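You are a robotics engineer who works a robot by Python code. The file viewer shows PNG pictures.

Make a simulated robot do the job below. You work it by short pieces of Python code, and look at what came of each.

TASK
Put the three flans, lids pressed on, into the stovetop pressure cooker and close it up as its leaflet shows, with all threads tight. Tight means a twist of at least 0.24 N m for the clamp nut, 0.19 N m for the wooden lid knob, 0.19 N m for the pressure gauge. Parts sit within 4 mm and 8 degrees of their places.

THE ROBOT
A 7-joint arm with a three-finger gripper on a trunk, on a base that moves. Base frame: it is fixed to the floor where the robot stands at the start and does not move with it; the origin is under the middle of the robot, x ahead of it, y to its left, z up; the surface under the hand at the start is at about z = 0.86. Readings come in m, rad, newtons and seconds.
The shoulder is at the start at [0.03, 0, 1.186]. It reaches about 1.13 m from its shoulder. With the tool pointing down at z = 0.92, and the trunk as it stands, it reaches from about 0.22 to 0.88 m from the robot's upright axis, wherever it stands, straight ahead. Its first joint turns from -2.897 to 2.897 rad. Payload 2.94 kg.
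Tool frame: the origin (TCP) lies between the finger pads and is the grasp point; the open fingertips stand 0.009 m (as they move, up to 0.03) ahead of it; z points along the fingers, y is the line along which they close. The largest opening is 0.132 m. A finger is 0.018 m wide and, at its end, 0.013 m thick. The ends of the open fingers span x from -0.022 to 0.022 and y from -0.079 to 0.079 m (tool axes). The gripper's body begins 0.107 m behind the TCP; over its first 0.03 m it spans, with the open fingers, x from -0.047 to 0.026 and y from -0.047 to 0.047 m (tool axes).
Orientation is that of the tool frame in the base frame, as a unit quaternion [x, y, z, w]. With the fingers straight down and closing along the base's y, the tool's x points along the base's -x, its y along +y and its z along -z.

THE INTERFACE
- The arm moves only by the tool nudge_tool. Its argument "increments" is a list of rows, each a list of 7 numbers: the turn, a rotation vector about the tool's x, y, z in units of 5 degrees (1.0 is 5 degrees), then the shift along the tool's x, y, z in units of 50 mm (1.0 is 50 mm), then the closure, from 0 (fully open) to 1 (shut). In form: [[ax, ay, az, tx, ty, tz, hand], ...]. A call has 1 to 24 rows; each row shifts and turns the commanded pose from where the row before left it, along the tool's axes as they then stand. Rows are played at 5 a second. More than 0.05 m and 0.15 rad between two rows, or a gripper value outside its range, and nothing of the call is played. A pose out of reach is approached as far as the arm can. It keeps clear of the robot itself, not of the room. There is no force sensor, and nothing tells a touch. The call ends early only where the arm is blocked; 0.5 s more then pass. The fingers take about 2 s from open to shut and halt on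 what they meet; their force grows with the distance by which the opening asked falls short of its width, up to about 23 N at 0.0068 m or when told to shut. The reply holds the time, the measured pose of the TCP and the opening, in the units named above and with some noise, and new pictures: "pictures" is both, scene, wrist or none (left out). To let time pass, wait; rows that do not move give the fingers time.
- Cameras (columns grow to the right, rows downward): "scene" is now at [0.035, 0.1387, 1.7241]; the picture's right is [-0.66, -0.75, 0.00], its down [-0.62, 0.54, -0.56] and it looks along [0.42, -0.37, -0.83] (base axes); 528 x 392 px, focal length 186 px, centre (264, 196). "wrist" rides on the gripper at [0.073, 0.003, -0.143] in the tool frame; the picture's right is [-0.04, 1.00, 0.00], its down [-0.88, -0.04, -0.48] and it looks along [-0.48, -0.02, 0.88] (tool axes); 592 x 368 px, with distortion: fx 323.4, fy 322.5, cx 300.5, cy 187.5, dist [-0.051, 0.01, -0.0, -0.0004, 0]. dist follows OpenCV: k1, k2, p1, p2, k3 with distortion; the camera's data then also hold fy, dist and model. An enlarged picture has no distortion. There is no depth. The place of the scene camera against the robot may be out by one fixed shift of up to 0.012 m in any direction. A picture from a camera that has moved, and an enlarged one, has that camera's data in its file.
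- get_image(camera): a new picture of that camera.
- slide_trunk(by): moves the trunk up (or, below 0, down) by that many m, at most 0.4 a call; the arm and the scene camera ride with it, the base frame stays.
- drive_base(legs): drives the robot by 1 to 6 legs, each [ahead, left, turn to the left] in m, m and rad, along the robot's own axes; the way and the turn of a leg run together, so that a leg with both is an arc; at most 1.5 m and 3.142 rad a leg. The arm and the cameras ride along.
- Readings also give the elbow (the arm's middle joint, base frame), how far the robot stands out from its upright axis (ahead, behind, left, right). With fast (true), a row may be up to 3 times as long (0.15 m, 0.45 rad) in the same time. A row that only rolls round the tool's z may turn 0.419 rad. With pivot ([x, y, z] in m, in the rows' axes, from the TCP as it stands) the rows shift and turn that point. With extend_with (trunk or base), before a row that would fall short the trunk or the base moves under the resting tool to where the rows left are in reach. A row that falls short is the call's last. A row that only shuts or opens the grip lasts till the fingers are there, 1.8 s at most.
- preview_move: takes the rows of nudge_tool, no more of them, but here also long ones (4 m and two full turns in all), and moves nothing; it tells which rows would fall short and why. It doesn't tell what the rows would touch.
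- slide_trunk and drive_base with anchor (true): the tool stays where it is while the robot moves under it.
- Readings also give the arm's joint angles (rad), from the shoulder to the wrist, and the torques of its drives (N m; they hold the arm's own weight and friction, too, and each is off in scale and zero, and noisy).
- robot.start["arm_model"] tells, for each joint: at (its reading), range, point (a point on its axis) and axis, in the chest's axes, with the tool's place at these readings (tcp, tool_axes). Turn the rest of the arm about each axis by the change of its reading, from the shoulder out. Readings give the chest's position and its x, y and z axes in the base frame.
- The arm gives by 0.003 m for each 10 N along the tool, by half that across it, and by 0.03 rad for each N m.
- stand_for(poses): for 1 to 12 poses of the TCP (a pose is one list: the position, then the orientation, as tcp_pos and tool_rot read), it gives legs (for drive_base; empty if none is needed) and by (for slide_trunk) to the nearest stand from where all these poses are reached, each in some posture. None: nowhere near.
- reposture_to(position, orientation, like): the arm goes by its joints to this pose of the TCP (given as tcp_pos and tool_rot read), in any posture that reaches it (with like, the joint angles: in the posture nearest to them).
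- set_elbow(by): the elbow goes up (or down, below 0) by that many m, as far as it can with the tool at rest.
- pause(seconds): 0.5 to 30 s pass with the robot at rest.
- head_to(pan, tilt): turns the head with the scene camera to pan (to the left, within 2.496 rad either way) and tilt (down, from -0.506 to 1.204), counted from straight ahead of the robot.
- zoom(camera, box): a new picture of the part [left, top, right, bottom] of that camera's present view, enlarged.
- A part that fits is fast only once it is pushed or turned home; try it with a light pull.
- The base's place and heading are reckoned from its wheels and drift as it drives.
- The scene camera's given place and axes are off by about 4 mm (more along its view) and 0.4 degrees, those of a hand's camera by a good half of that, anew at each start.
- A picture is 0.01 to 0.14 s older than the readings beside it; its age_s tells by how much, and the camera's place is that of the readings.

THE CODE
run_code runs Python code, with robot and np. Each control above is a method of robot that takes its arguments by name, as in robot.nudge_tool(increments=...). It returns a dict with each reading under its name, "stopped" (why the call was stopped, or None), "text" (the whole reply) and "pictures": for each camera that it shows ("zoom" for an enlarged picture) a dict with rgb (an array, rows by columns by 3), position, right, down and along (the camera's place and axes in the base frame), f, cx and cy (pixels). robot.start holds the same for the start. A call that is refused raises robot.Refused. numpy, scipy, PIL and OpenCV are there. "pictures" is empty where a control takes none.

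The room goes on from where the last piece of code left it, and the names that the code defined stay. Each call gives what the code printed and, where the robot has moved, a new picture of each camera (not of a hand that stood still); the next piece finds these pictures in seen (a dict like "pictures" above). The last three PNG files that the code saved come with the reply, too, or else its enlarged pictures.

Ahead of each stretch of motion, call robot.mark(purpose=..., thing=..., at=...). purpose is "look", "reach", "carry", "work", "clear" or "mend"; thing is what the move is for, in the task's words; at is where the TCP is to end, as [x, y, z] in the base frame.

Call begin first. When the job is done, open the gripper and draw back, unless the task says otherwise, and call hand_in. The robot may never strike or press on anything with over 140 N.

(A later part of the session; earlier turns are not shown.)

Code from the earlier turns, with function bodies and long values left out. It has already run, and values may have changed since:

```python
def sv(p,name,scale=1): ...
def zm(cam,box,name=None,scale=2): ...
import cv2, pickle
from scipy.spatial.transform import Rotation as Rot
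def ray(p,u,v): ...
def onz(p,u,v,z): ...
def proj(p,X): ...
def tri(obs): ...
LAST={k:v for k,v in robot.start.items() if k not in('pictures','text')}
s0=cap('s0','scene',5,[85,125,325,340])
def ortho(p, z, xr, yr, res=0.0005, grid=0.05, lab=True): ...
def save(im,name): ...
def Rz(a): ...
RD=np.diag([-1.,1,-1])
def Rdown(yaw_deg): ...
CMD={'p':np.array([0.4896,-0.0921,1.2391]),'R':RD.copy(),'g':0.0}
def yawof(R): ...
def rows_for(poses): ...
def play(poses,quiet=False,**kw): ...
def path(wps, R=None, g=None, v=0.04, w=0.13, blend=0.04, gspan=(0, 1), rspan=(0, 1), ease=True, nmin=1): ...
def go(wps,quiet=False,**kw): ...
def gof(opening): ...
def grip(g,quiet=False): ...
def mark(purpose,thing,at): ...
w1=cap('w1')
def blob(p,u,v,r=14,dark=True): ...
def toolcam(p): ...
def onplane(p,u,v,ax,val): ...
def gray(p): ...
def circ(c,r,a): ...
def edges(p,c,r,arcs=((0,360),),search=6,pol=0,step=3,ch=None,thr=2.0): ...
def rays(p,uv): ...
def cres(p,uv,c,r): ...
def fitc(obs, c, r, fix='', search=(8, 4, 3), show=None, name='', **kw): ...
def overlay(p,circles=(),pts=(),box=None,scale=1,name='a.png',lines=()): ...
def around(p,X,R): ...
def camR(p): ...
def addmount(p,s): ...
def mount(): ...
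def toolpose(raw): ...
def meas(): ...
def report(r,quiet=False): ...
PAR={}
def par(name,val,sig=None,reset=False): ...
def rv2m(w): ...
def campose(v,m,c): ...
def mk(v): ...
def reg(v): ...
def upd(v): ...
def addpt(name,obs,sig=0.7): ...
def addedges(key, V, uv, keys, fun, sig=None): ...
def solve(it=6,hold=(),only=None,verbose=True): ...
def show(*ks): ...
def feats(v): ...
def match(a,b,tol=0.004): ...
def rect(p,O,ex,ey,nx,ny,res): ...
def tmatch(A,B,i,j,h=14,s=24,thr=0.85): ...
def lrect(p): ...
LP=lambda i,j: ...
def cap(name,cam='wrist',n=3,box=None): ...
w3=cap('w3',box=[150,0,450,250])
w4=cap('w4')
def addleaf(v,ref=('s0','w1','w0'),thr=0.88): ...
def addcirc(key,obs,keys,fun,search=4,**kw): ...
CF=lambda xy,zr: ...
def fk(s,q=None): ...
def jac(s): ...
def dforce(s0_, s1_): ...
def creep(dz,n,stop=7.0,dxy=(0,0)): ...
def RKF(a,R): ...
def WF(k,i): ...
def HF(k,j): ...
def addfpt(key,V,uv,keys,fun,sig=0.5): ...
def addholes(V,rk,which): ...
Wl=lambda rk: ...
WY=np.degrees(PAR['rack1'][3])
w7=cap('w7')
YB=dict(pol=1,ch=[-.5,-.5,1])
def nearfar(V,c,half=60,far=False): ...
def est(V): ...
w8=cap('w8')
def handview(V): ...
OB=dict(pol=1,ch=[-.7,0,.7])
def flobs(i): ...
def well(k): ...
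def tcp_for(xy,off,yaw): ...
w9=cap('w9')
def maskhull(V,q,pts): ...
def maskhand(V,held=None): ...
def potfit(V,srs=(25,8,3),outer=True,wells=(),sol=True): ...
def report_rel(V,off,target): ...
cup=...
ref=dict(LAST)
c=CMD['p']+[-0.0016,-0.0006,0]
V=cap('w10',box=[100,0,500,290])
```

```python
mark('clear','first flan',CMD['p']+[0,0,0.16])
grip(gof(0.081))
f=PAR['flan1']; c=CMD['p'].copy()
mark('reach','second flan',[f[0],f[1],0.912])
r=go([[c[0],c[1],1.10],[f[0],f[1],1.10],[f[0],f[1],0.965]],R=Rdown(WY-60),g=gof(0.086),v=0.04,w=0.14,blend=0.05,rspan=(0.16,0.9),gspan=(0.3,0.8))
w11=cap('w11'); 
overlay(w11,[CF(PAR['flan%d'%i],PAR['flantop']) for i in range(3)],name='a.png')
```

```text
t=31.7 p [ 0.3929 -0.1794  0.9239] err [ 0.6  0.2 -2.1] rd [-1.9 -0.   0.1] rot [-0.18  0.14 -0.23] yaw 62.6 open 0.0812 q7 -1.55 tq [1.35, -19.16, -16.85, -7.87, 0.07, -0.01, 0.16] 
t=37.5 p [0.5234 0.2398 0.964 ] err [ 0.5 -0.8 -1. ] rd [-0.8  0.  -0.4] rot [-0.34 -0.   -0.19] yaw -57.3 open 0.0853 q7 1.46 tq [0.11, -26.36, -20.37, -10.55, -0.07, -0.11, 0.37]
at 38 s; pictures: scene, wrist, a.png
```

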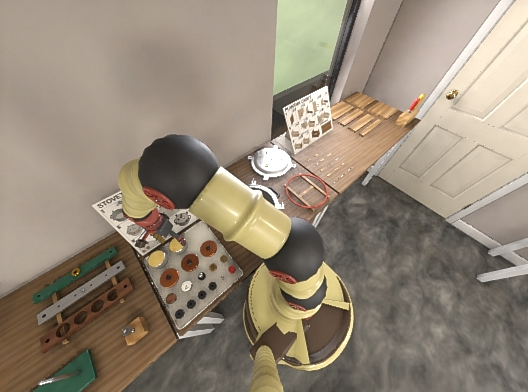

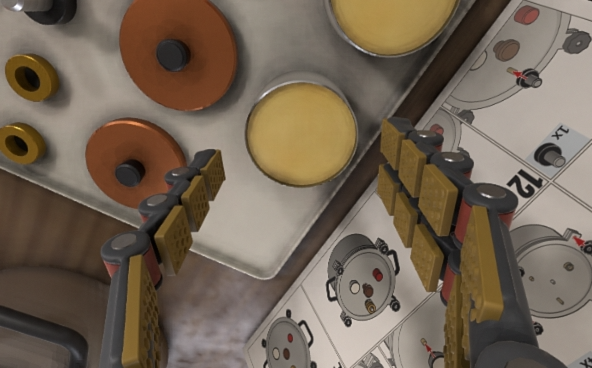

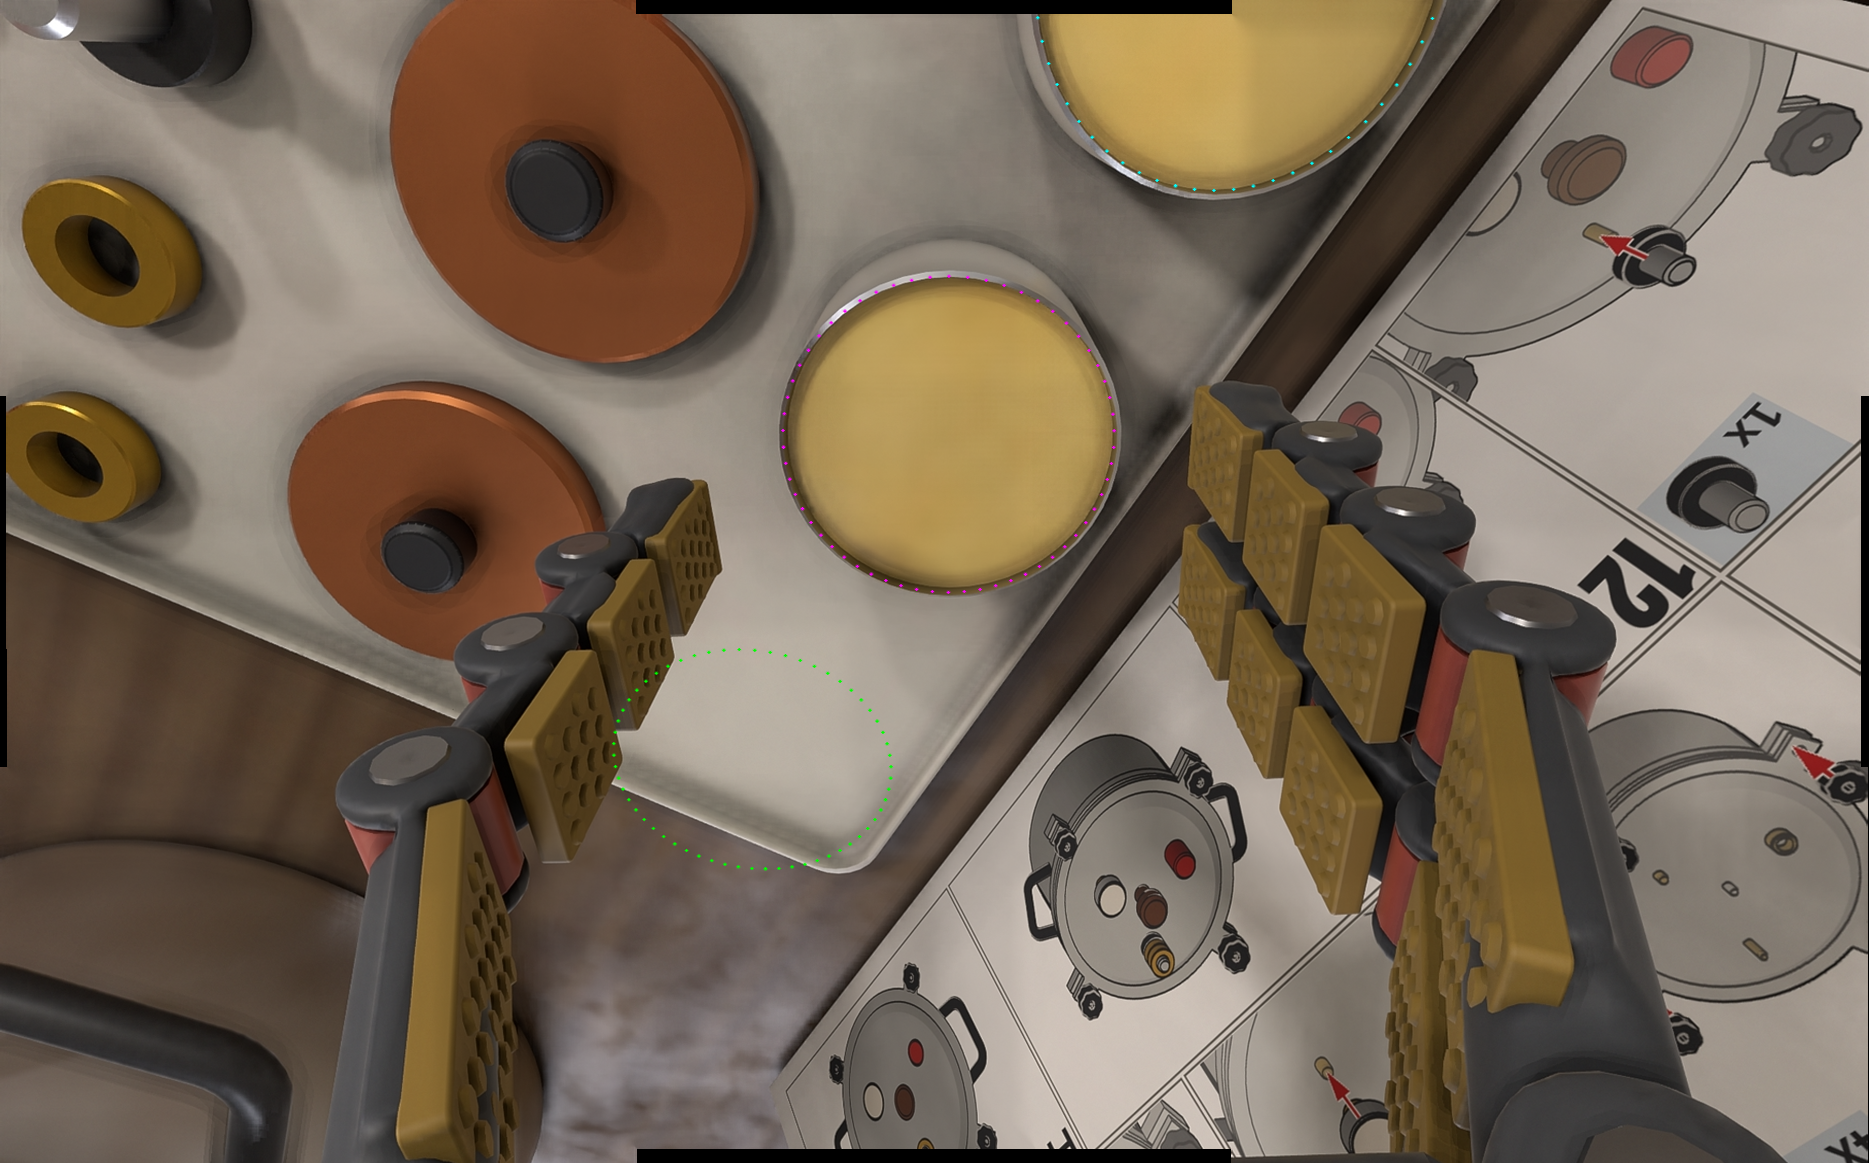

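```python
maskhand(w11); print(addleaf('w11',thr=0.9))
for sr in (4,2):
    print(addcirc('flan1',[nearfar(w11,PAR['flan1'],100)],['flan1','flantop'],CF,sr,**YB),[addcirc('flid%d'%i,[nearfar(w11,PAR['flid%d'%i],80,True)],['flid%d'%i,'flidrim'],CF,sr,**OB) for i in(0,1)])
    solve()
show('mw','v_w11','flan1','flan2','pot','rack1')
d=report_rel(w11,[0,0],PAR['flan1'])
c=CMD['p']+[d[0],d[1],0]
go([[c[0],c[1],0.945],[c[0],c[1],0.9125]],g=gof(0.083),v=0.025)
grip(1.0)
def cuphand(V): return fitc([(handview(dict(V,valid=np.ones_like(V['valid']))),((110,250),))],[0,0,-0.001],PAR['flantop'][1],fix='zr',name='cup in hand',search=(12,4,2),**YB)
w12=cap('w12'); cup=cuphand(w12); overlay(handview(w12),[cup],name='a.png')
```

```text
13
[67] [[34], [51]]
BA n 402 rms 0.4 it 6
[67] [[33], [52]]
BA n 402 rms 0.4 it 6
mw [-0.13  1.37  3.47] [0.075 0.098 0.275] sd [0.4  1.18 2.1 ] [0.027 0.042 0.067]
v_w11 [-0.15 -0.2   0.37] [ 0.043  0.02  -0.008] sd [0.57 0.53 0.34] [0.036 0.04  0.036]
flan1 [0.523  0.2406] sd mm [0.5  0.48]
flan2 [0.5232 0.3385] sd mm [0.58 0.56]
pot [ 0.4213 -0.1229] sd mm [0.42 0.42]
rack1 [ 0.4214 -0.1242  0.8805  0.0482] sd mm [0.43 0.42 2.4  1.33]
tool [0.5233 0.2398 0.9635] tool-cmd mm [ 0.42 -0.77 -1.46] tilt [-0.3   0.01 -0.17] needed shift mm [-0.25  0.75]
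t=39.2 p [0.5228 0.2416 0.9108] err [ 0.2  0.3 -1.7] rd [-1.5 -0.5  0.6] rot [-0.05  0.08 -0.19] yaw -57.3 open 0.0832 q7 1.46 tq [0.51, -26.89, -21.05, -9.56, -0.07, -0.01, 0.14] 
t=40.4 p [0.5242 0.2407 0.911 ] err [ 1.6 -0.7 -1.5] rd [-3.   2.1  1. ] rot [-0.26  0.24 -0.06] yaw -57.2 open 0.0706 q7 1.46 tq [0.79, -27.1, -20.86, -10.09, -0.07, -0.22, 0.25] 
cup in hand c [ 0.001  -0.0002 -0.001 ] r 0.0348 n [44] med|res| 0.32 px inl 0.93
at 40 s; pictures: scene, wrist, a.png
```

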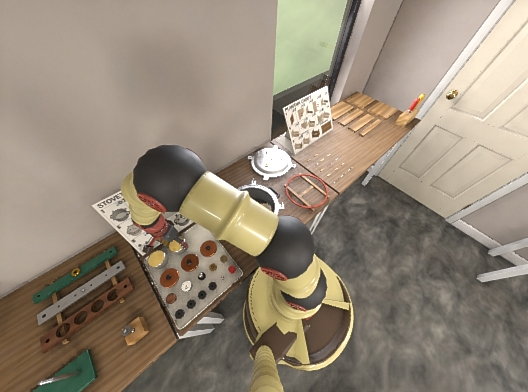

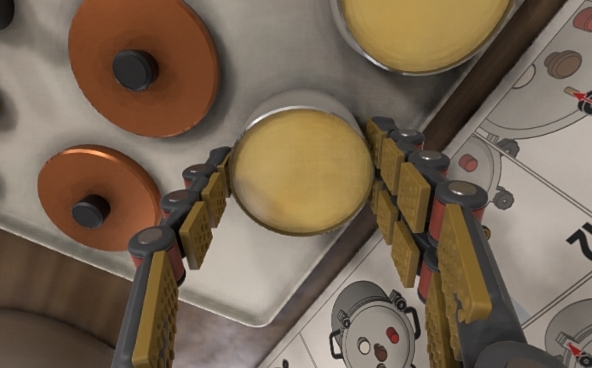

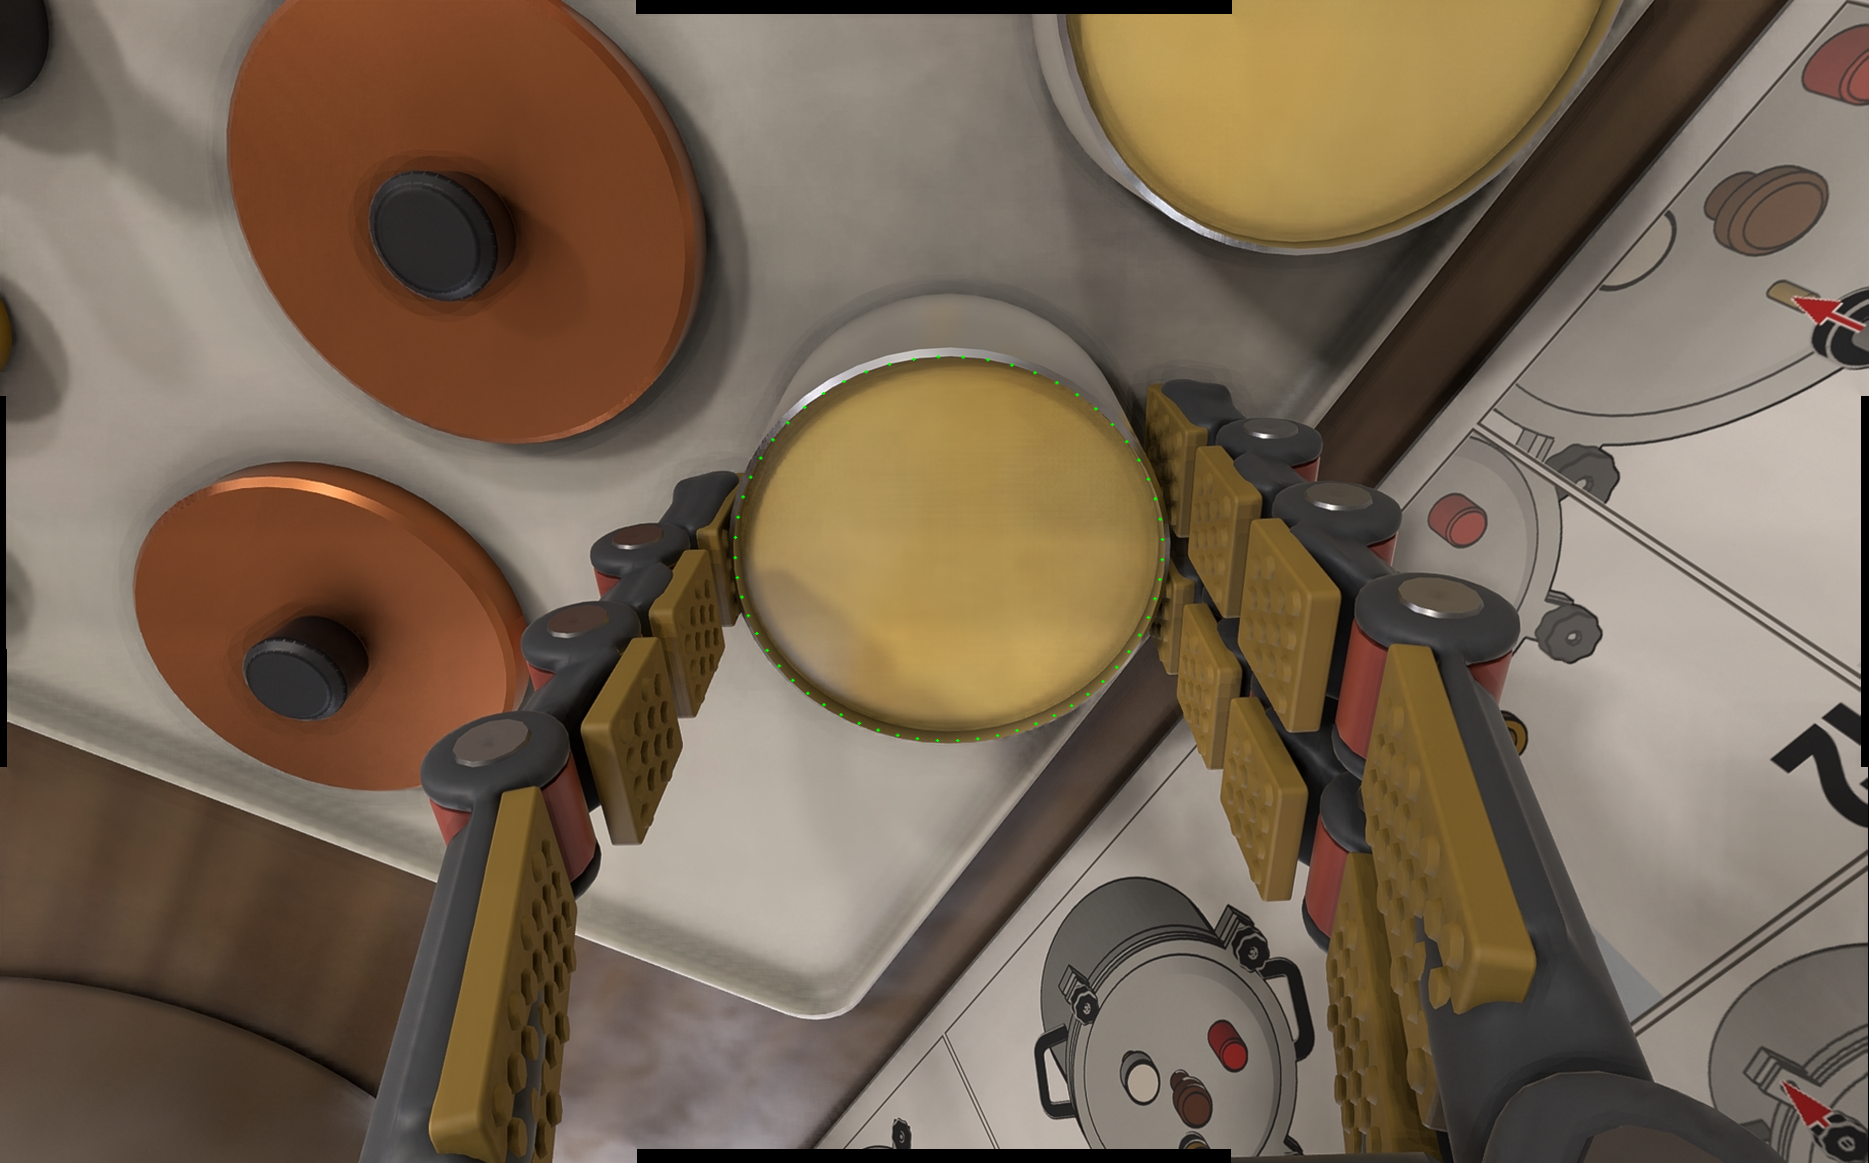

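```python
CMD['p']=CMD['p']+[0,0,-0.001]
off=np.array([0.001,0.0]); t=tcp_for(well(1),off,WY-60); print(t)
mark('carry','second flan',[t[0],t[1],0.926])
c=CMD['p'].copy()
go([[c[0],c[1],1.095],[t[0],t[1],1.095],[t[0],t[1],0.943]],v=0.032,blend=0.045)
w13=cap('w13'); maskhand(w13,(0.038,0,-0.047)); potfit(w13,wells=(0,))
show('mw','v_w13','pot','rack1')
cup=cuphand(w13); d=report_rel(w13,[cup[0],cup[1],-0.046],well(1))
overlay(w13,[CF(PAR['pot'],PAR['pot_in']),CF(PAR['pot'],PAR['pot_out'])]+Wl('rack1')+[[*well(2)[:2],0.9262,0.0346]],name='a.png')
```

```text
[ 0.3878 -0.0721]
t=45.9 p [ 0.39   -0.0736  0.9423] err [ 2.1 -1.5 -0.7] rd [-1.3  1.5 -0.2] rot [-0.16  0.13 -0.05] yaw -57.2 open 0.0706 q7 0.80 tq [0.88, -16.27, -18.26, -8.76, -0.04, 0.08, 0.29] 
[49, 53, 28]
BA n 408 rms 0.4 it 6
mw [-0.16  1.27  3.4 ] [0.082 0.107 0.273] sd [0.35 1.17 2.09] [0.025 0.042 0.066]
v_w13 [ 0.25 -0.36  0.02] [0.057 0.059 0.009] sd [0.41 0.38 0.28] [0.033 0.037 0.053]
pot [ 0.4212 -0.123 ] sd mm [0.38 0.37]
rack1 [ 0.4213 -0.1243  0.8806  0.0483] sd mm [0.38 0.37 2.4  1.31]
cup in hand c [ 0.0009 -0.0003 -0.001 ] r 0.0348 n [44] med|res| 0.28 px inl 0.98
tool [ 0.3901 -0.073   0.942 ] tool-cmd mm [ 2.25 -0.9  -0.97] tilt [-0.08  0.11 -0.03] needed shift mm [-2.    0.96]
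at 46 s; pictures: scene, wrist, a.png
```

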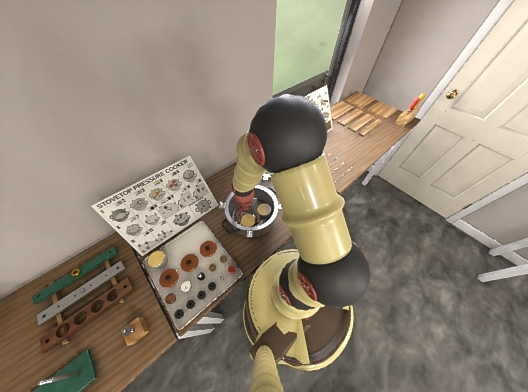

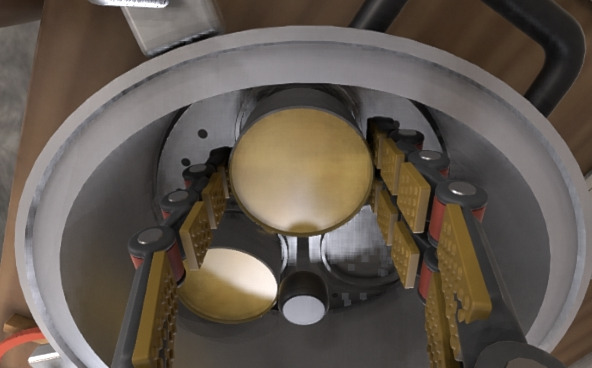

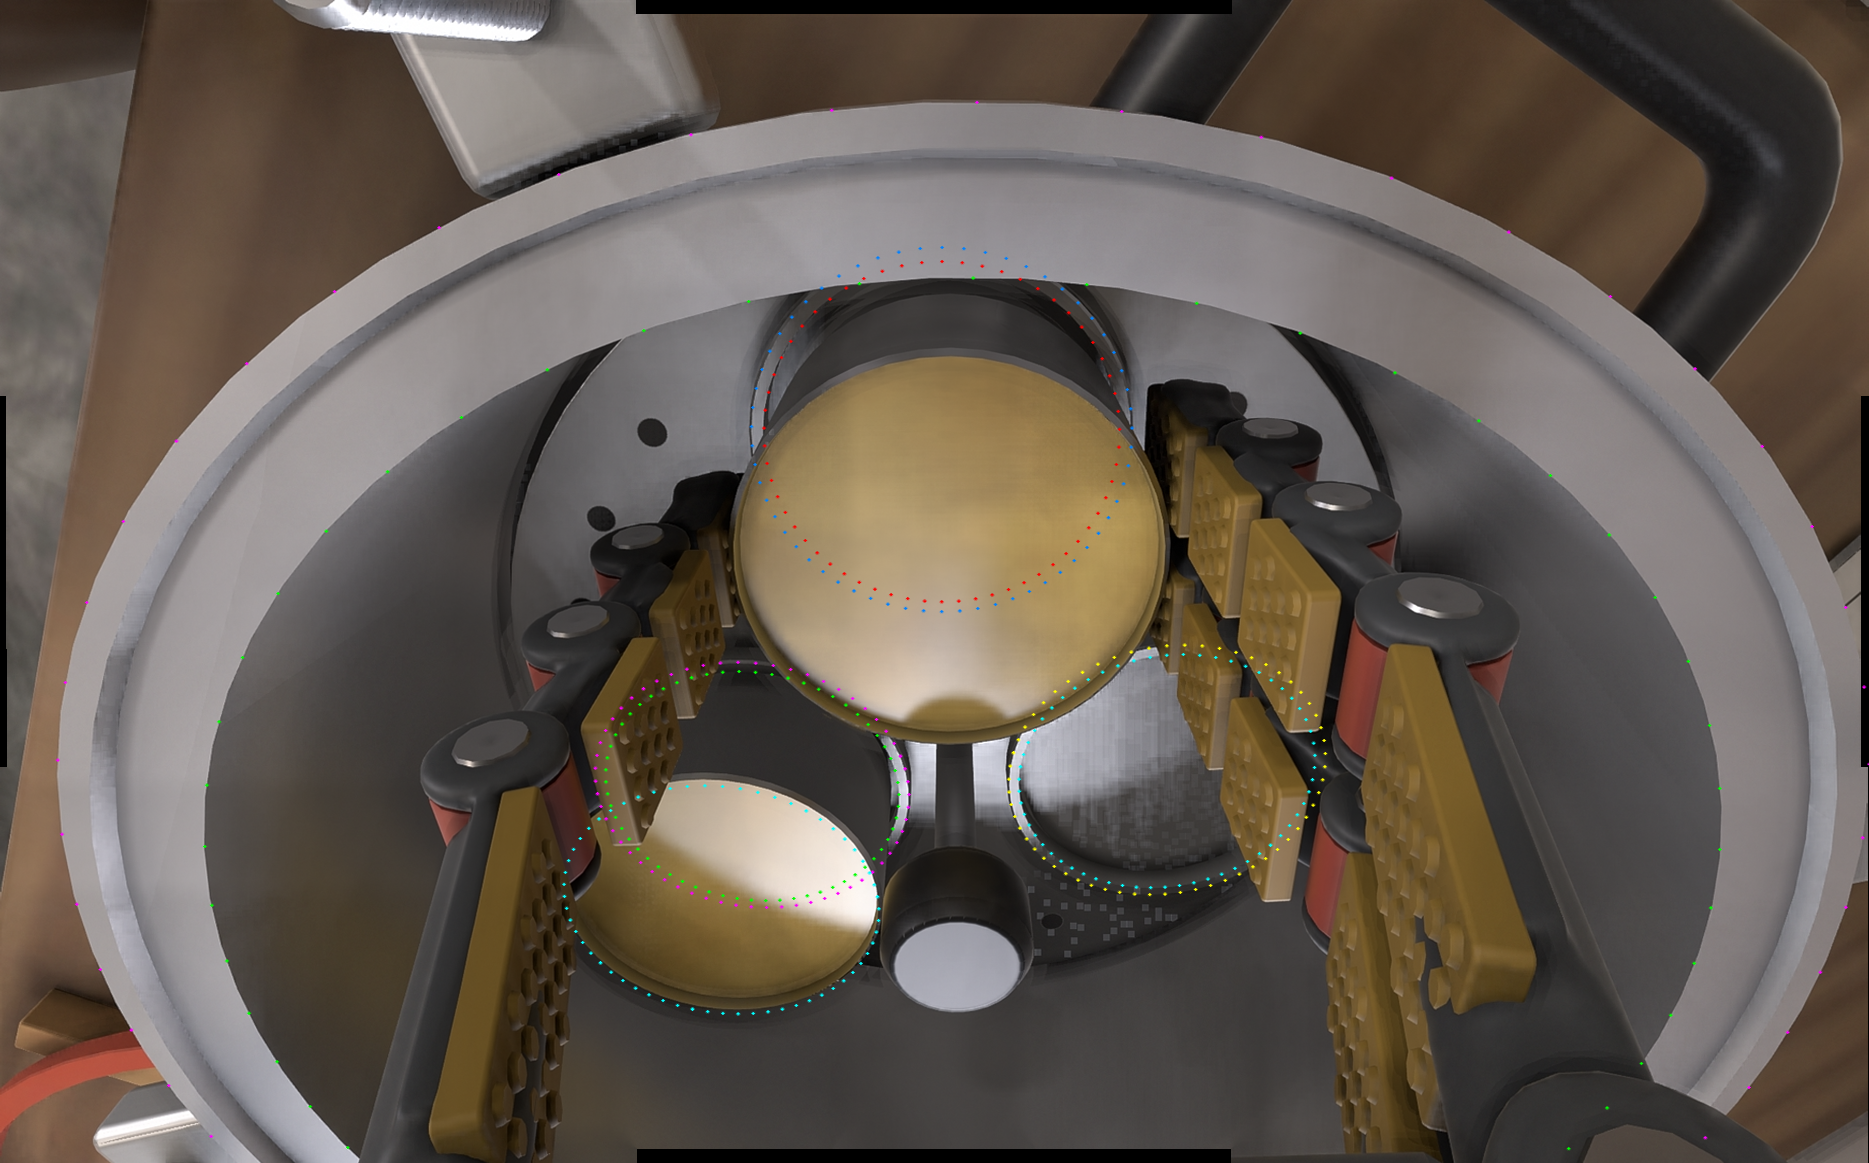

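```python
ref=dict(LAST); c=CMD['p']+[-0.0018,0.0009,0]
go([[c[0],c[1],0.938],[c[0],c[1],0.925]],v=0.005,blend=0.003); print(dforce(ref,LAST))
```

```text
t=47.4 p [ 0.3876 -0.0739  0.9257] err [ 1.6 -2.7  0.7] rd [-1.9  0.8  0.3] rot [-0.15  0.14 -0.1 ] yaw -57.3 open 0.0706 q7 0.80 tq [0.03, -16.9, -17.74, -7.79, 0.01, -0.14, 0.29] 
[-0.1279 -1.9032  0.933 ]
at 47 s; pictures: scene, wrist
```

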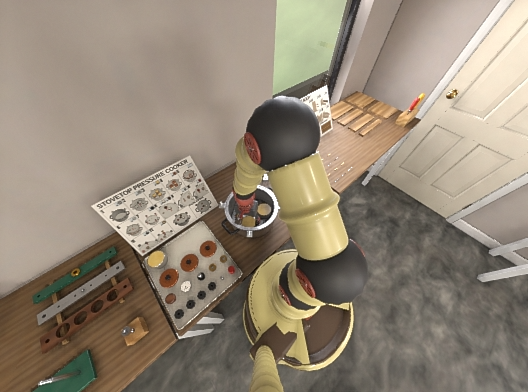

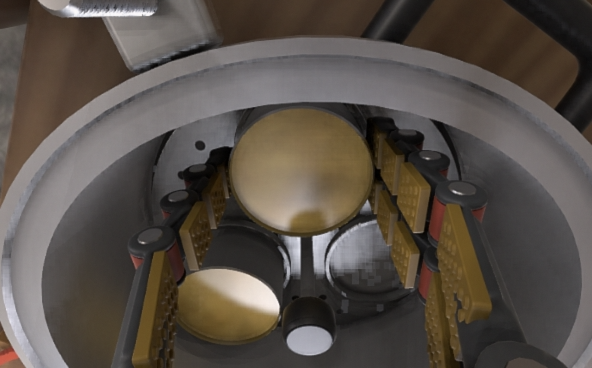

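```python
creep(-0.0015,1,stop=3.5)
mark('clear','second flan',CMD['p']+[0,0,0.16])
grip(gof(0.081))
f=PAR['flan2']; c=CMD['p'].copy()
mark('reach','third flan',[f[0],f[1],0.911])
r=go([[c[0],c[1],1.10],[f[0],f[1],1.10],[f[0],f[1],0.955]],R=Rdown(WY),g=gof(0.086),v=0.04,w=0.14,blend=0.05,rspan=(0.2,0.85),gspan=(0.3,0.8))
w14=cap('w14'); maskhand(w14); print(addleaf('w14',thr=0.9))
for sr in (8,3):
    print(addcirc('flan2',[nearfar(w14,PAR['flan2'],100)],['flan2','flantop'],CF,sr,**YB)); solve()
d=report_rel(w14,[0,0],PAR['flan2'])
overlay(w14,[CF(PAR['flan%d'%i],PAR['flantop']) for i in (2,)],name='a.png')
```

```text
t=47.9 p [ 0.3882 -0.0723  0.9244] err [ 2.1 -1.1  0.9] rd [-1.9  0.5  0.7] rot [-0.13  0.21 -0.06] yaw -57.2 open 0.0706 q7 0.80 tq [-0.27, -16.56, -17.44, -7.6, 0.28, -0.39, 0.2] 
   dF [-0.9 -1.1  1.8]
t=49.0 p [ 0.387  -0.0726  0.9236] err [ 1.  -1.4  0.1] rd [-0.5  0.7  1.3] rot [-0.09  0.15 -0.12] yaw -57.3 open 0.0812 q7 0.80 tq [0.65, -16.55, -16.58, -7.09, 0.03, 0.12, 0.34] 
t=53.6 p [0.5217 0.3392 0.9531] err [-1.4  0.7 -1.9] rd [ 0.1 -0.  -0.5] rot [ 0.05  0.06 -0.1 ] yaw 2.7 open 0.0859 q7 0.55 tq [0.35, -28.4, -21.59, -10.67, 0.12, -0.24, 0.27] 
15
[67]
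BA n 420 rms 0.4 it 6
[67]
BA n 420 rms 0.4 it 6
tool [0.5222 0.3387 0.9526] tool-cmd mm [-0.87  0.26 -2.44] tilt [-0.03 -0.01 -0.05] needed shift mm [ 0.72 -0.18]
at 54 s; pictures: scene, wrist, a.png
```

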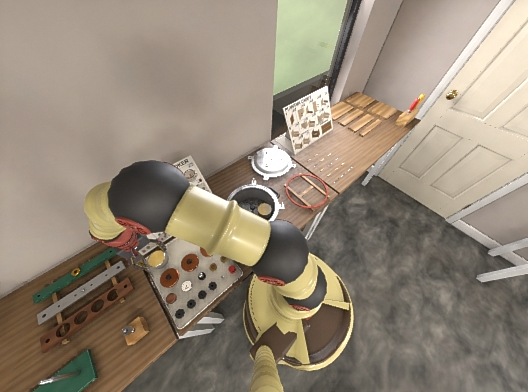

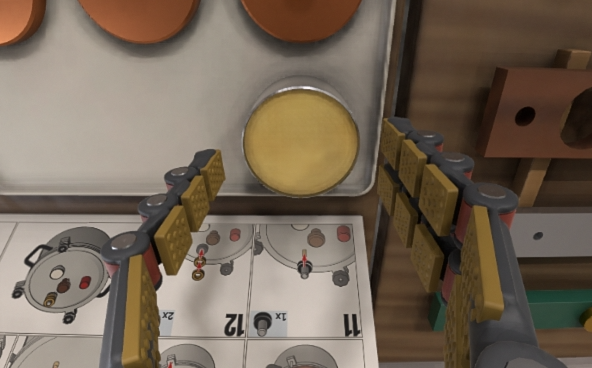

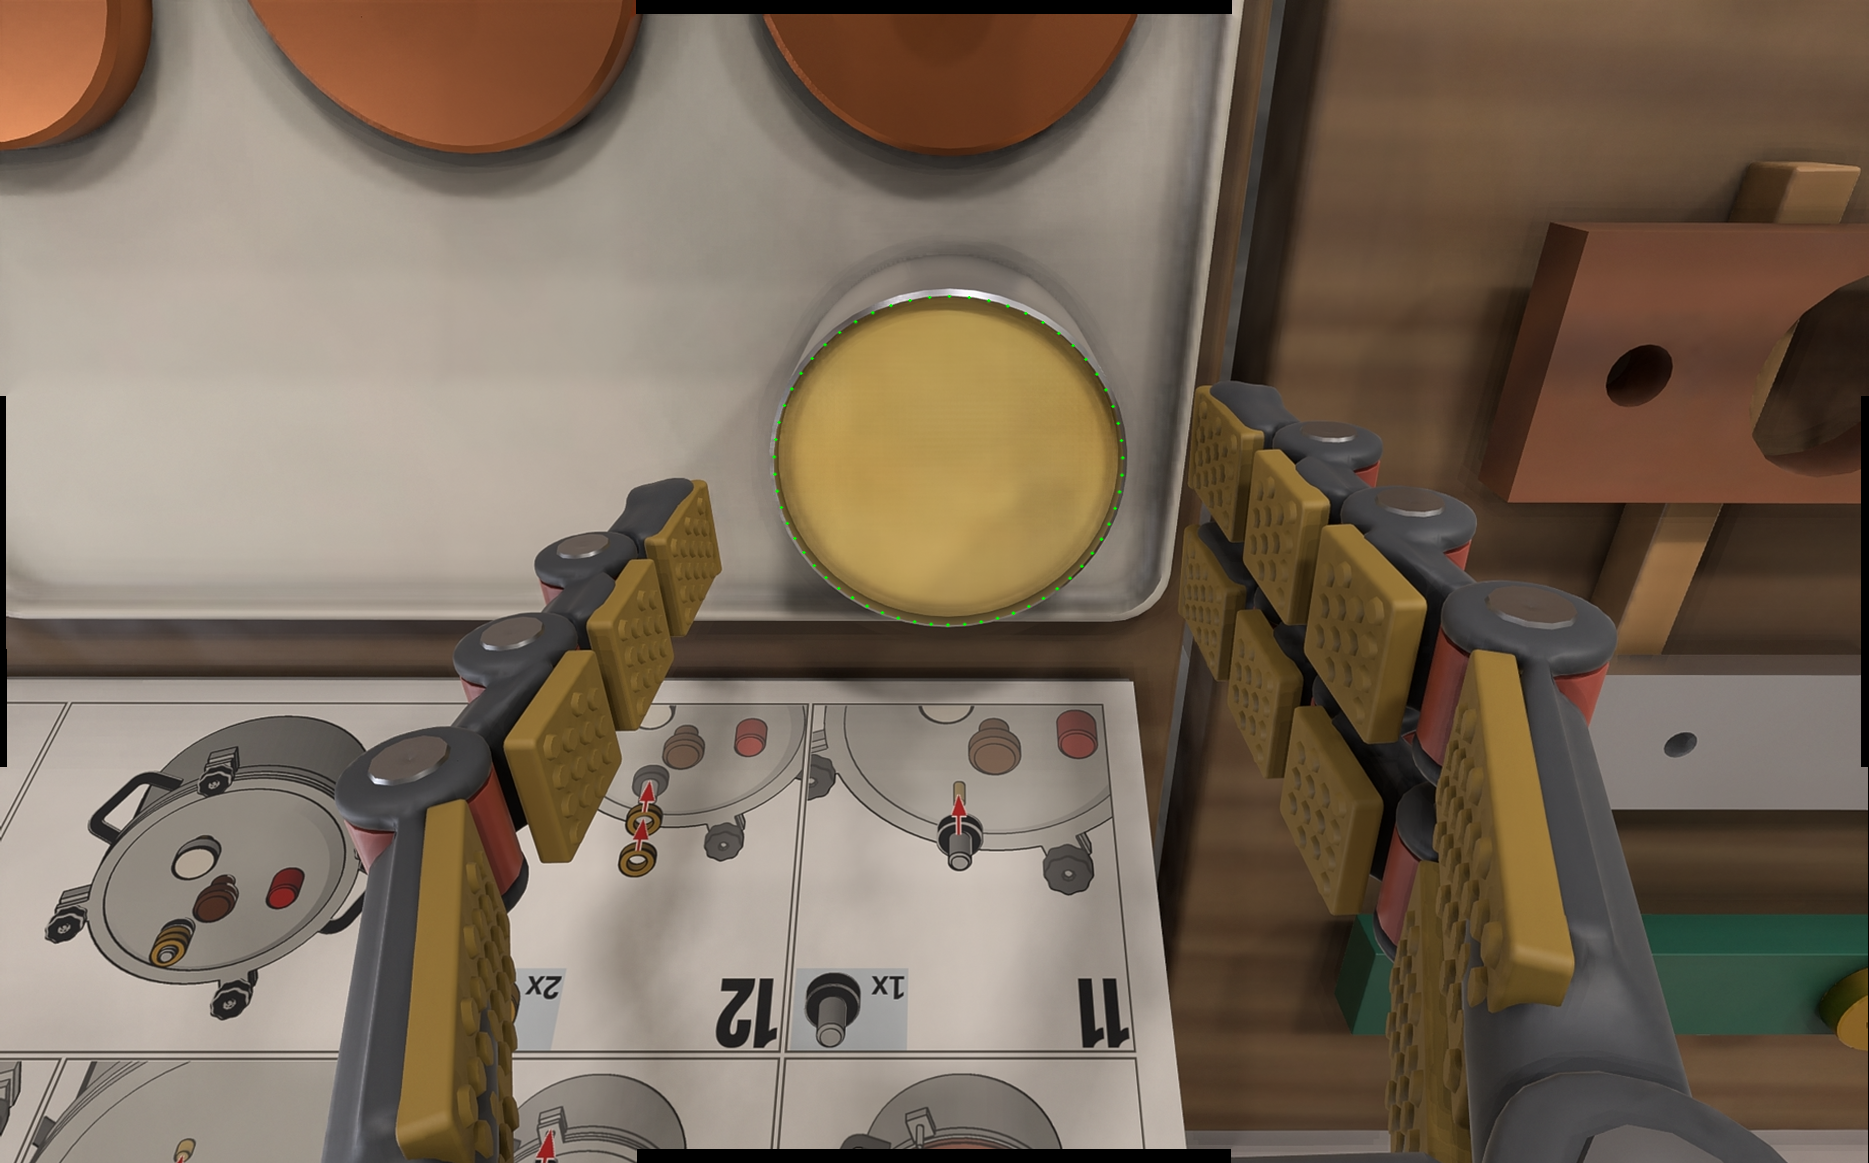

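```python
c=CMD['p']+[d[0],d[1],0]
go([[c[0],c[1],0.913]],g=gof(0.083),v=0.022)
grip(1.0)
w15=cap('w15',box=[200,80,400,260]); cup=cuphand(w15)
t=tcp_for(well(0),cup,WY)-[0.0008,-0.0005]; print(t)
mark('carry','third flan',[t[0],t[1],0.925])
c=CMD['p'].copy()
go([[c[0]-0.01,c[1],1.095],[t[0],t[1],1.095],[t[0],t[1],0.943]],v=0.034,blend=0.045)
w16=cap('w16'); maskhand(w16,(0.038,0,-0.047)); potfit(w16)
show('mw','v_w16','pot','rack1')
cup=cuphand(w16); d=report_rel(w16,[cup[0],cup[1],-0.046],well(0))
overlay(w16,[CF(PAR['pot'],PAR['pot_in']),CF(PAR['pot'],PAR['pot_out'])]+Wl('rack1')[:2]+[[*well(k)[:2],0.9245,0.0346] for k in(1,2)],name='a.png')
```

```text
t=55.2 p [0.5239 0.3377 0.9109] err [ 0.2 -0.6 -2.1] rd [-2.4  0.2  1.6] rot [ 0.14  0.16 -0.09] yaw 2.8 open 0.0838 q7 0.55 tq [1.22, -28.65, -21.5, -11.03, 0.09, 0.09, 0.13] 
t=56.6 p [0.5215 0.3384 0.9115] err [-2.2  0.1 -1.5] rd [ 0.2 -0.5  1.5] rot [-0.13  0.12  0.06] yaw 2.9 open 0.0712 q7 0.55 tq [0.09, -28.43, -21.41, -10.46, -0.01, -0.48, 0.21] 
cup in hand c [ 0.0006  0.0002 -0.001 ] r 0.0348 n [47] med|res| 0.16 px inl 1.00
[ 0.4809 -0.1211]
t=62.0 p [ 0.4785 -0.1201  0.9496] err [-2.4  1.  -1.6] rd [ 0.2 -0.7  0.7] rot [-0.03  0.01  0.05] yaw 2.9 open 0.0712 q7 -0.32 tq [0.28, -22.61, -20.08, -9.29, 0.08, -0.08, 0.23] 
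t=62.7 p [ 0.4789 -0.1219  0.9426] err [-2.  -0.8 -0.4] rd [-0.7  2.3 -1.2] rot [-0.07  0.   -0.07] yaw 2.8 open 0.0712 q7 -0.32 tq [0.07, -22.82, -20.2, -9.35, 0.13, -0.01, 0.18] 
[24, 19]
BA n 426 rms 0.41 it 6
mw [-0.21  1.27  3.42] [0.073 0.12  0.239] sd [0.34 1.16 2.09] [0.024 0.036 0.056]
v_w16 [ 0.49 -0.59  0.26] [-0.045  0.028  0.014] sd [0.28 0.27 0.24] [0.044 0.05  0.065]
pot [ 0.4212 -0.1231] sd mm [0.37 0.36]
rack1 [ 0.4213 -0.1244  0.8806  0.0488] sd mm [0.37 0.36 2.39 1.12]
cup in hand c [ 0.0005  0.0002 -0.001 ] r 0.0348 n [45] med|res| 0.14 px inl 0.98
tool [ 0.4786 -0.1213  0.9421] tool-cmd mm [-2.25 -0.21 -0.88] tilt [-0.04 -0.04 -0.07] needed shift mm [ 3.07 -0.28]
at 63 s; pictures: scene, wrist, a.png
```

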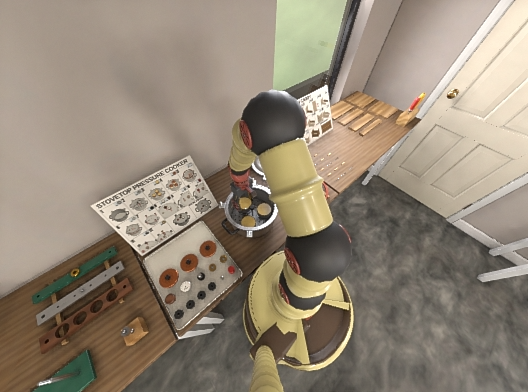

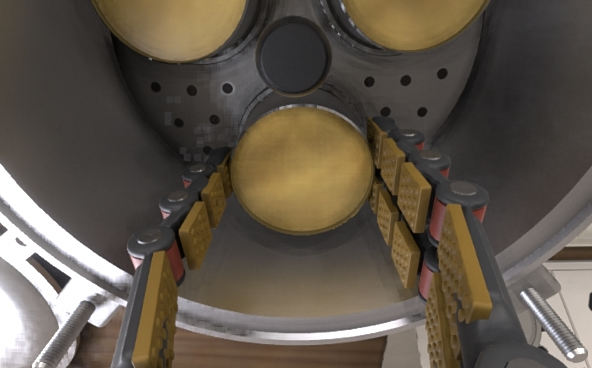

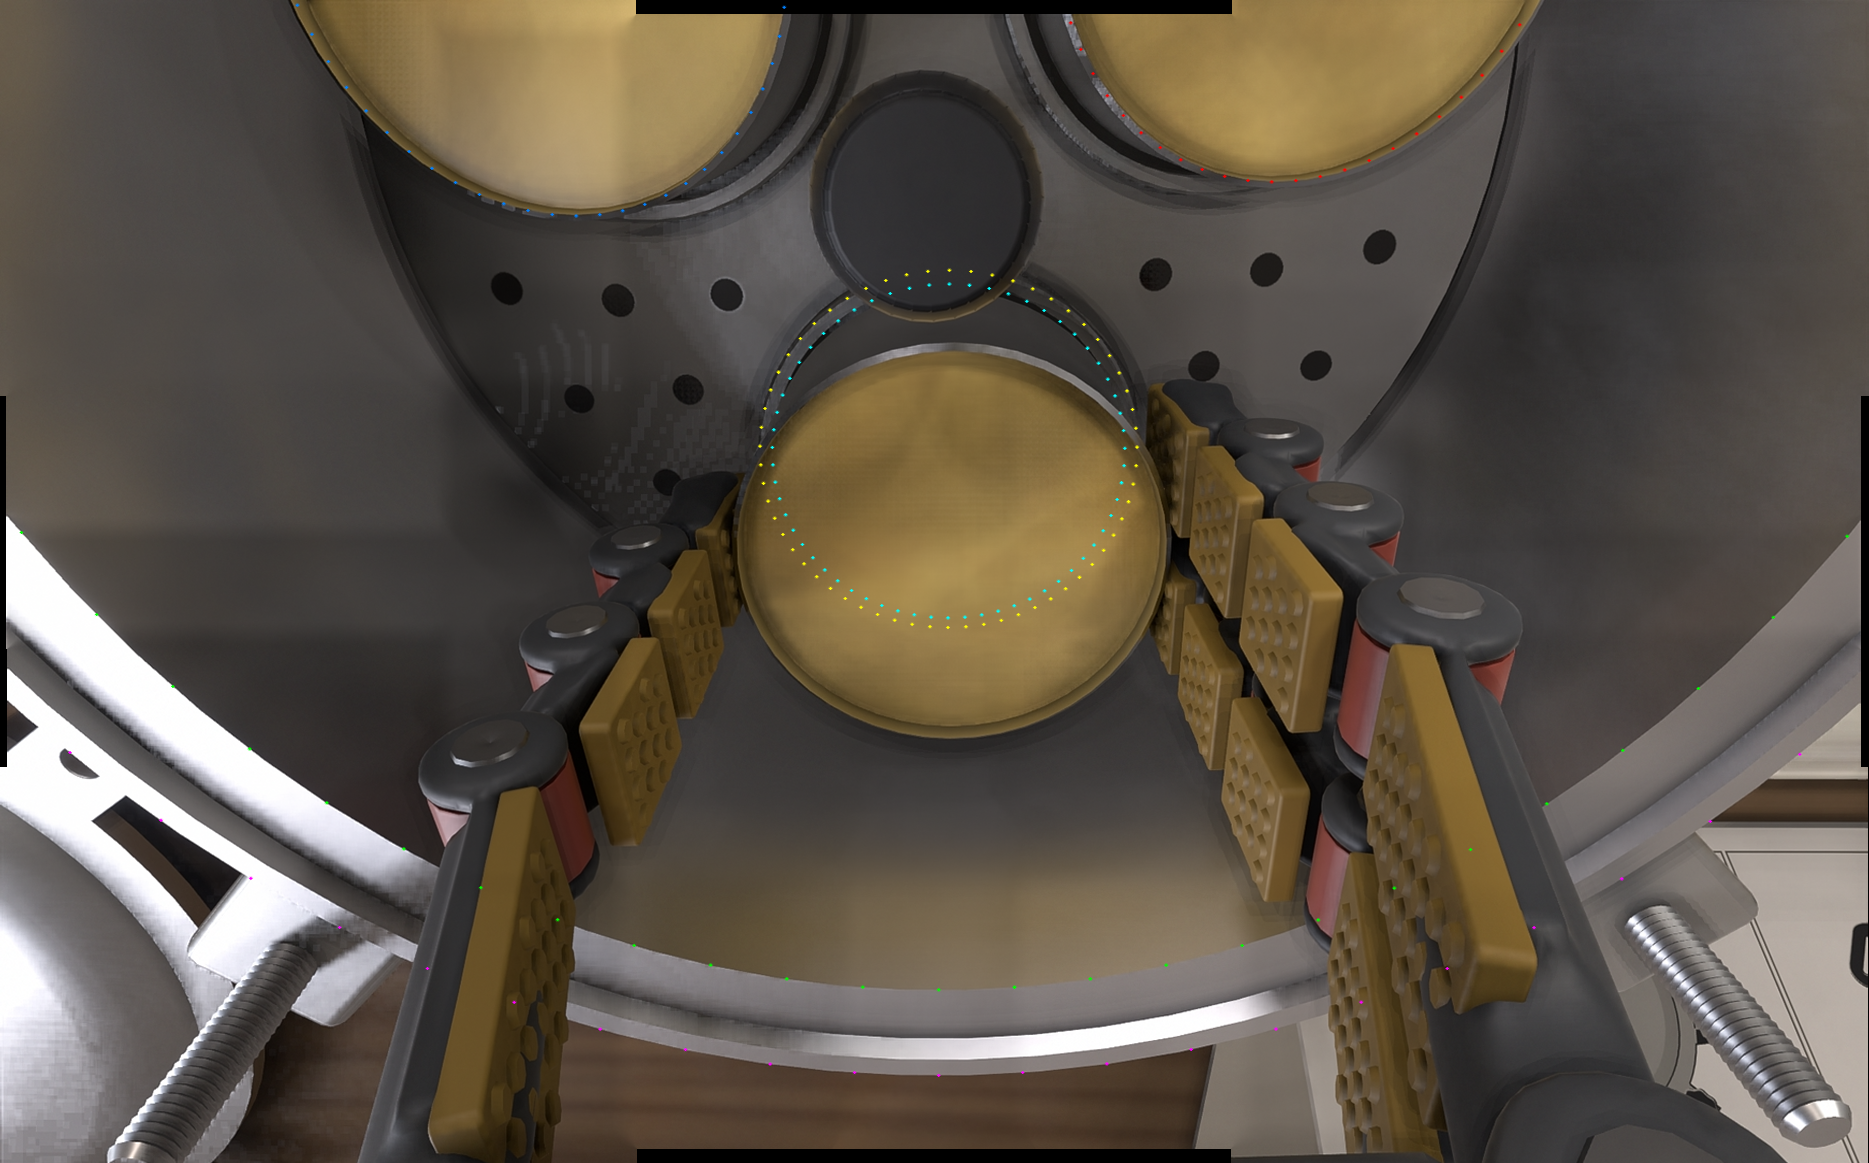

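```python
addholes(w16,'rack1',[(0,0),(0,1),(0,2),(0,3),(2,0),(2,1),(2,2),(2,3)]); solve()
d=report_rel(w16,[cup[0],cup[1],-0.046],well(0))
_path=path
def path(wps,**kw):
    out=_path(wps,**kw); v=kw.get('v',0.04); w=kw.get('w',0.13)
    while 24<len(out)<=29 and (v<0.047 or w<0.146):
        v=min(0.047,v*1.04); w=min(0.146,w*1.03); kw.update(v=v,w=w); o=_path(wps,**kw)
        if len(o)<=24: return o
    return out
ref=dict(LAST); c=CMD['p']+[d[0]*0.9,d[1],0]
go([[c[0],c[1],0.939],[c[0],c[1],0.9255]],v=0.005,blend=0.003); print(dforce(ref,LAST))
V=cap('w17',box=[100,0,500,290]); overlay(V,Wl('rack1')[:2],name='a.png')
```

```text
BA n 426 rms 0.41 it 6
tool [ 0.4786 -0.1213  0.9421] tool-cmd mm [-2.24 -0.19 -0.89] tilt [-0.05 -0.04 -0.06] needed shift mm [ 3.07 -0.32]
t=64.2 p [ 0.4827 -0.1222  0.9256] err [-1.  -0.8  0.1] rd [-1.  -1.2  0.1] rot [ 0.07 -0.07  0.03] yaw 2.9 open 0.0712 q7 -0.32 tq [1.1, -20.96, -19.22, -8.52, -0.15, 0.37, 0.14] 
[1.4849 1.8597 1.8696]
at 64 s; pictures: scene, wrist, a.png
```

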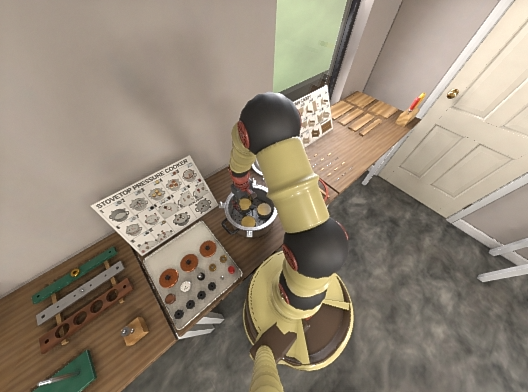

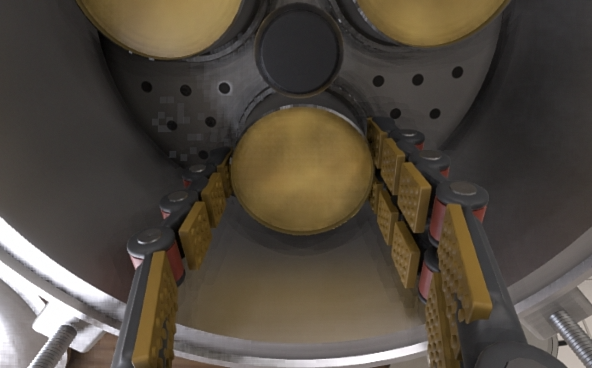

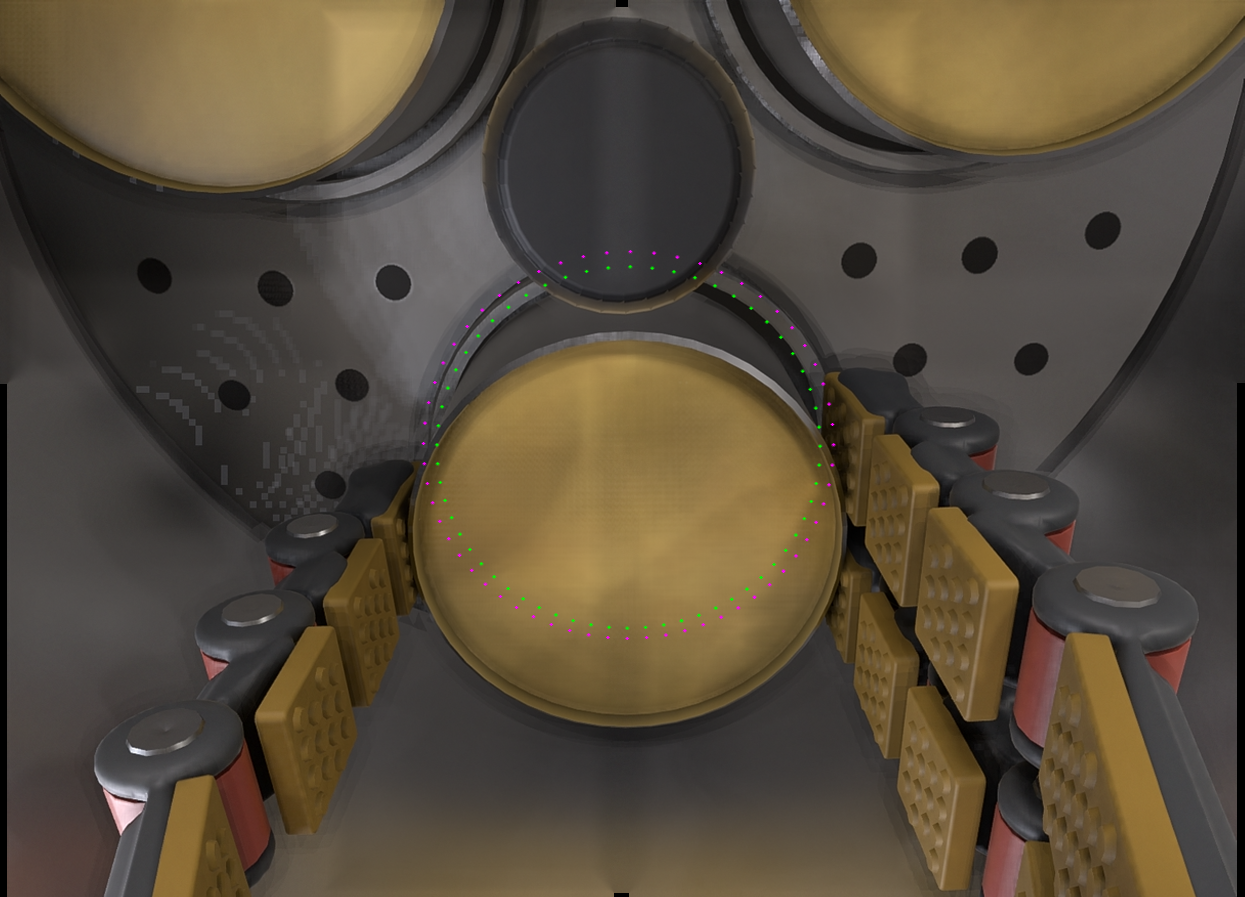

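```python
mark('clear','third flan',CMD['p']+[0,0,0.16])
grip(gof(0.081))
w18=cap('w18'); maskhand(w18); potfit(w18,sol=False); addholes(w18,'rack1',[(0,0),(0,1),(0,2),(0,3),(2,0),(2,1),(2,2),(2,3)])
solve(only=['v_w18'])
for k in range(3): par('cup%d'%k,well(k)[:2])
par('cuptop',[0.9245,0.0347]); 
def CUPF(xy,zr,ft): return (xy[0],xy[1],zr[0],ft[1])
for sr in (8,4,2):
    print(addcirc('cup0',[(w18,((110,250),))],['cup0','cuptop','flantop'],CUPF,sr,**YB),
      addcirc('cup1',[(w16,((-110,-20),)),(w18,((-110,-20),))],['cup1','cuptop','flantop'],CUPF,sr,**YB),
      addcirc('cup2',[(w16,((20,110),)),(w18,((20,110),)),(w13,((10,150),))],['cup2','cuptop','flantop'],CUPF,sr,**YB))
    solve()
show('cup0','cup1','cup2','cuptop'); print([well(k)[:2] for k in range(3)])
overlay(w18,[CUPF(PAR['cup%d'%k],PAR['cuptop'],PAR['flantop']) for k in range(3)],name='a.png')
kn=fitc([nearfar(V,PAR['flid0'],70,True) for V in(w7,w8,w4,s0)],[*PAR['flid0'],0.889],0.0095,name='flid knob',pol=1,search=(6,3,2))
tp=fitc([nearfar(V,PAR['flid0'],80) for V in(w7,w8)]+[nearfar(w8,PAR['flid0'],60,True)],[*PAR['flid0'],0.877],0.037,fix='xy',name='flid top',search=(3,2))
h=handview(w3)
for nm,u,v,x in [('near finger',534.5,374,-.022),('thumb+',393,449.5,-.009)]: print(nm,onplane(h,u,v,0,x))
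h=handview(w1)
for nm,u,v,x in [('near finger',1103,386,-.022),('far finger',1096,607,.022),('thumb+',795,470,-.009)]: print(nm,onplane(h,u,v,0,x))
overlay(w8,[kn,tp,[*PAR['flid0'],0.8665,0.0386],[*PAR['flid0'],0.877,0.01]],box=[1150,0,1700,470],scale=2,name='b.png')
```

```text
t=65.2 p [ 0.4802 -0.123   0.9252] err [-3.5 -1.6 -0.3] rd [ 1.9  1.  -0.3] rot [-0.    0.07 -0.06] yaw 2.8 open 0.0816 q7 -0.32 tq [1.25, -21.16, -18.9, -8.89, 0.01, -0.02, 0.33] 
[12, 1]
BA n 6 rms 1.1 it 6
[35] [15, 13] [19, 17, 26]
BA n 440 rms 0.43 it 6
[42] [15, 13] [19, 17, 25]
BA n 440 rms 0.42 it 6
[43] [15, 13] [19, 17, 25]
BA n 440 rms 0.42 it 6
cup0 [ 0.4825 -0.1229] sd mm [0.36 0.36]
cup1 [ 0.388  -0.0724] sd mm [0.36 0.36]
cup2 [ 0.393  -0.1787] sd mm [0.4  0.39]
cuptop [0.9248 0.0347] sd mm [ 2.38 50.  ]
[array([ 0.4821, -0.1214]), array([ 0.3882, -0.0731]), array([ 0.3933, -0.1786])]
flid knob c [0.4274 0.1428 0.8871] r 0.0100 n [35, 47, 39, 47] med|res| 0.32 px inl 0.86
flid top c [0.4278 0.1428 0.8773] r 0.0374 n [47, 37, 23] med|res| 0.41 px inl 0.99
near finger [-0.022   0.0126 -0.021 ]
thumb+ [-0.009  -0.0127 -0.0225]
near finger [-0.022   0.027  -0.0211]
far finger [ 0.022   0.0273 -0.023 ]
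thumb+ [-0.009  -0.0271 -0.0221]
at 65 s; pictures: scene, wrist, a.png, b.png
```

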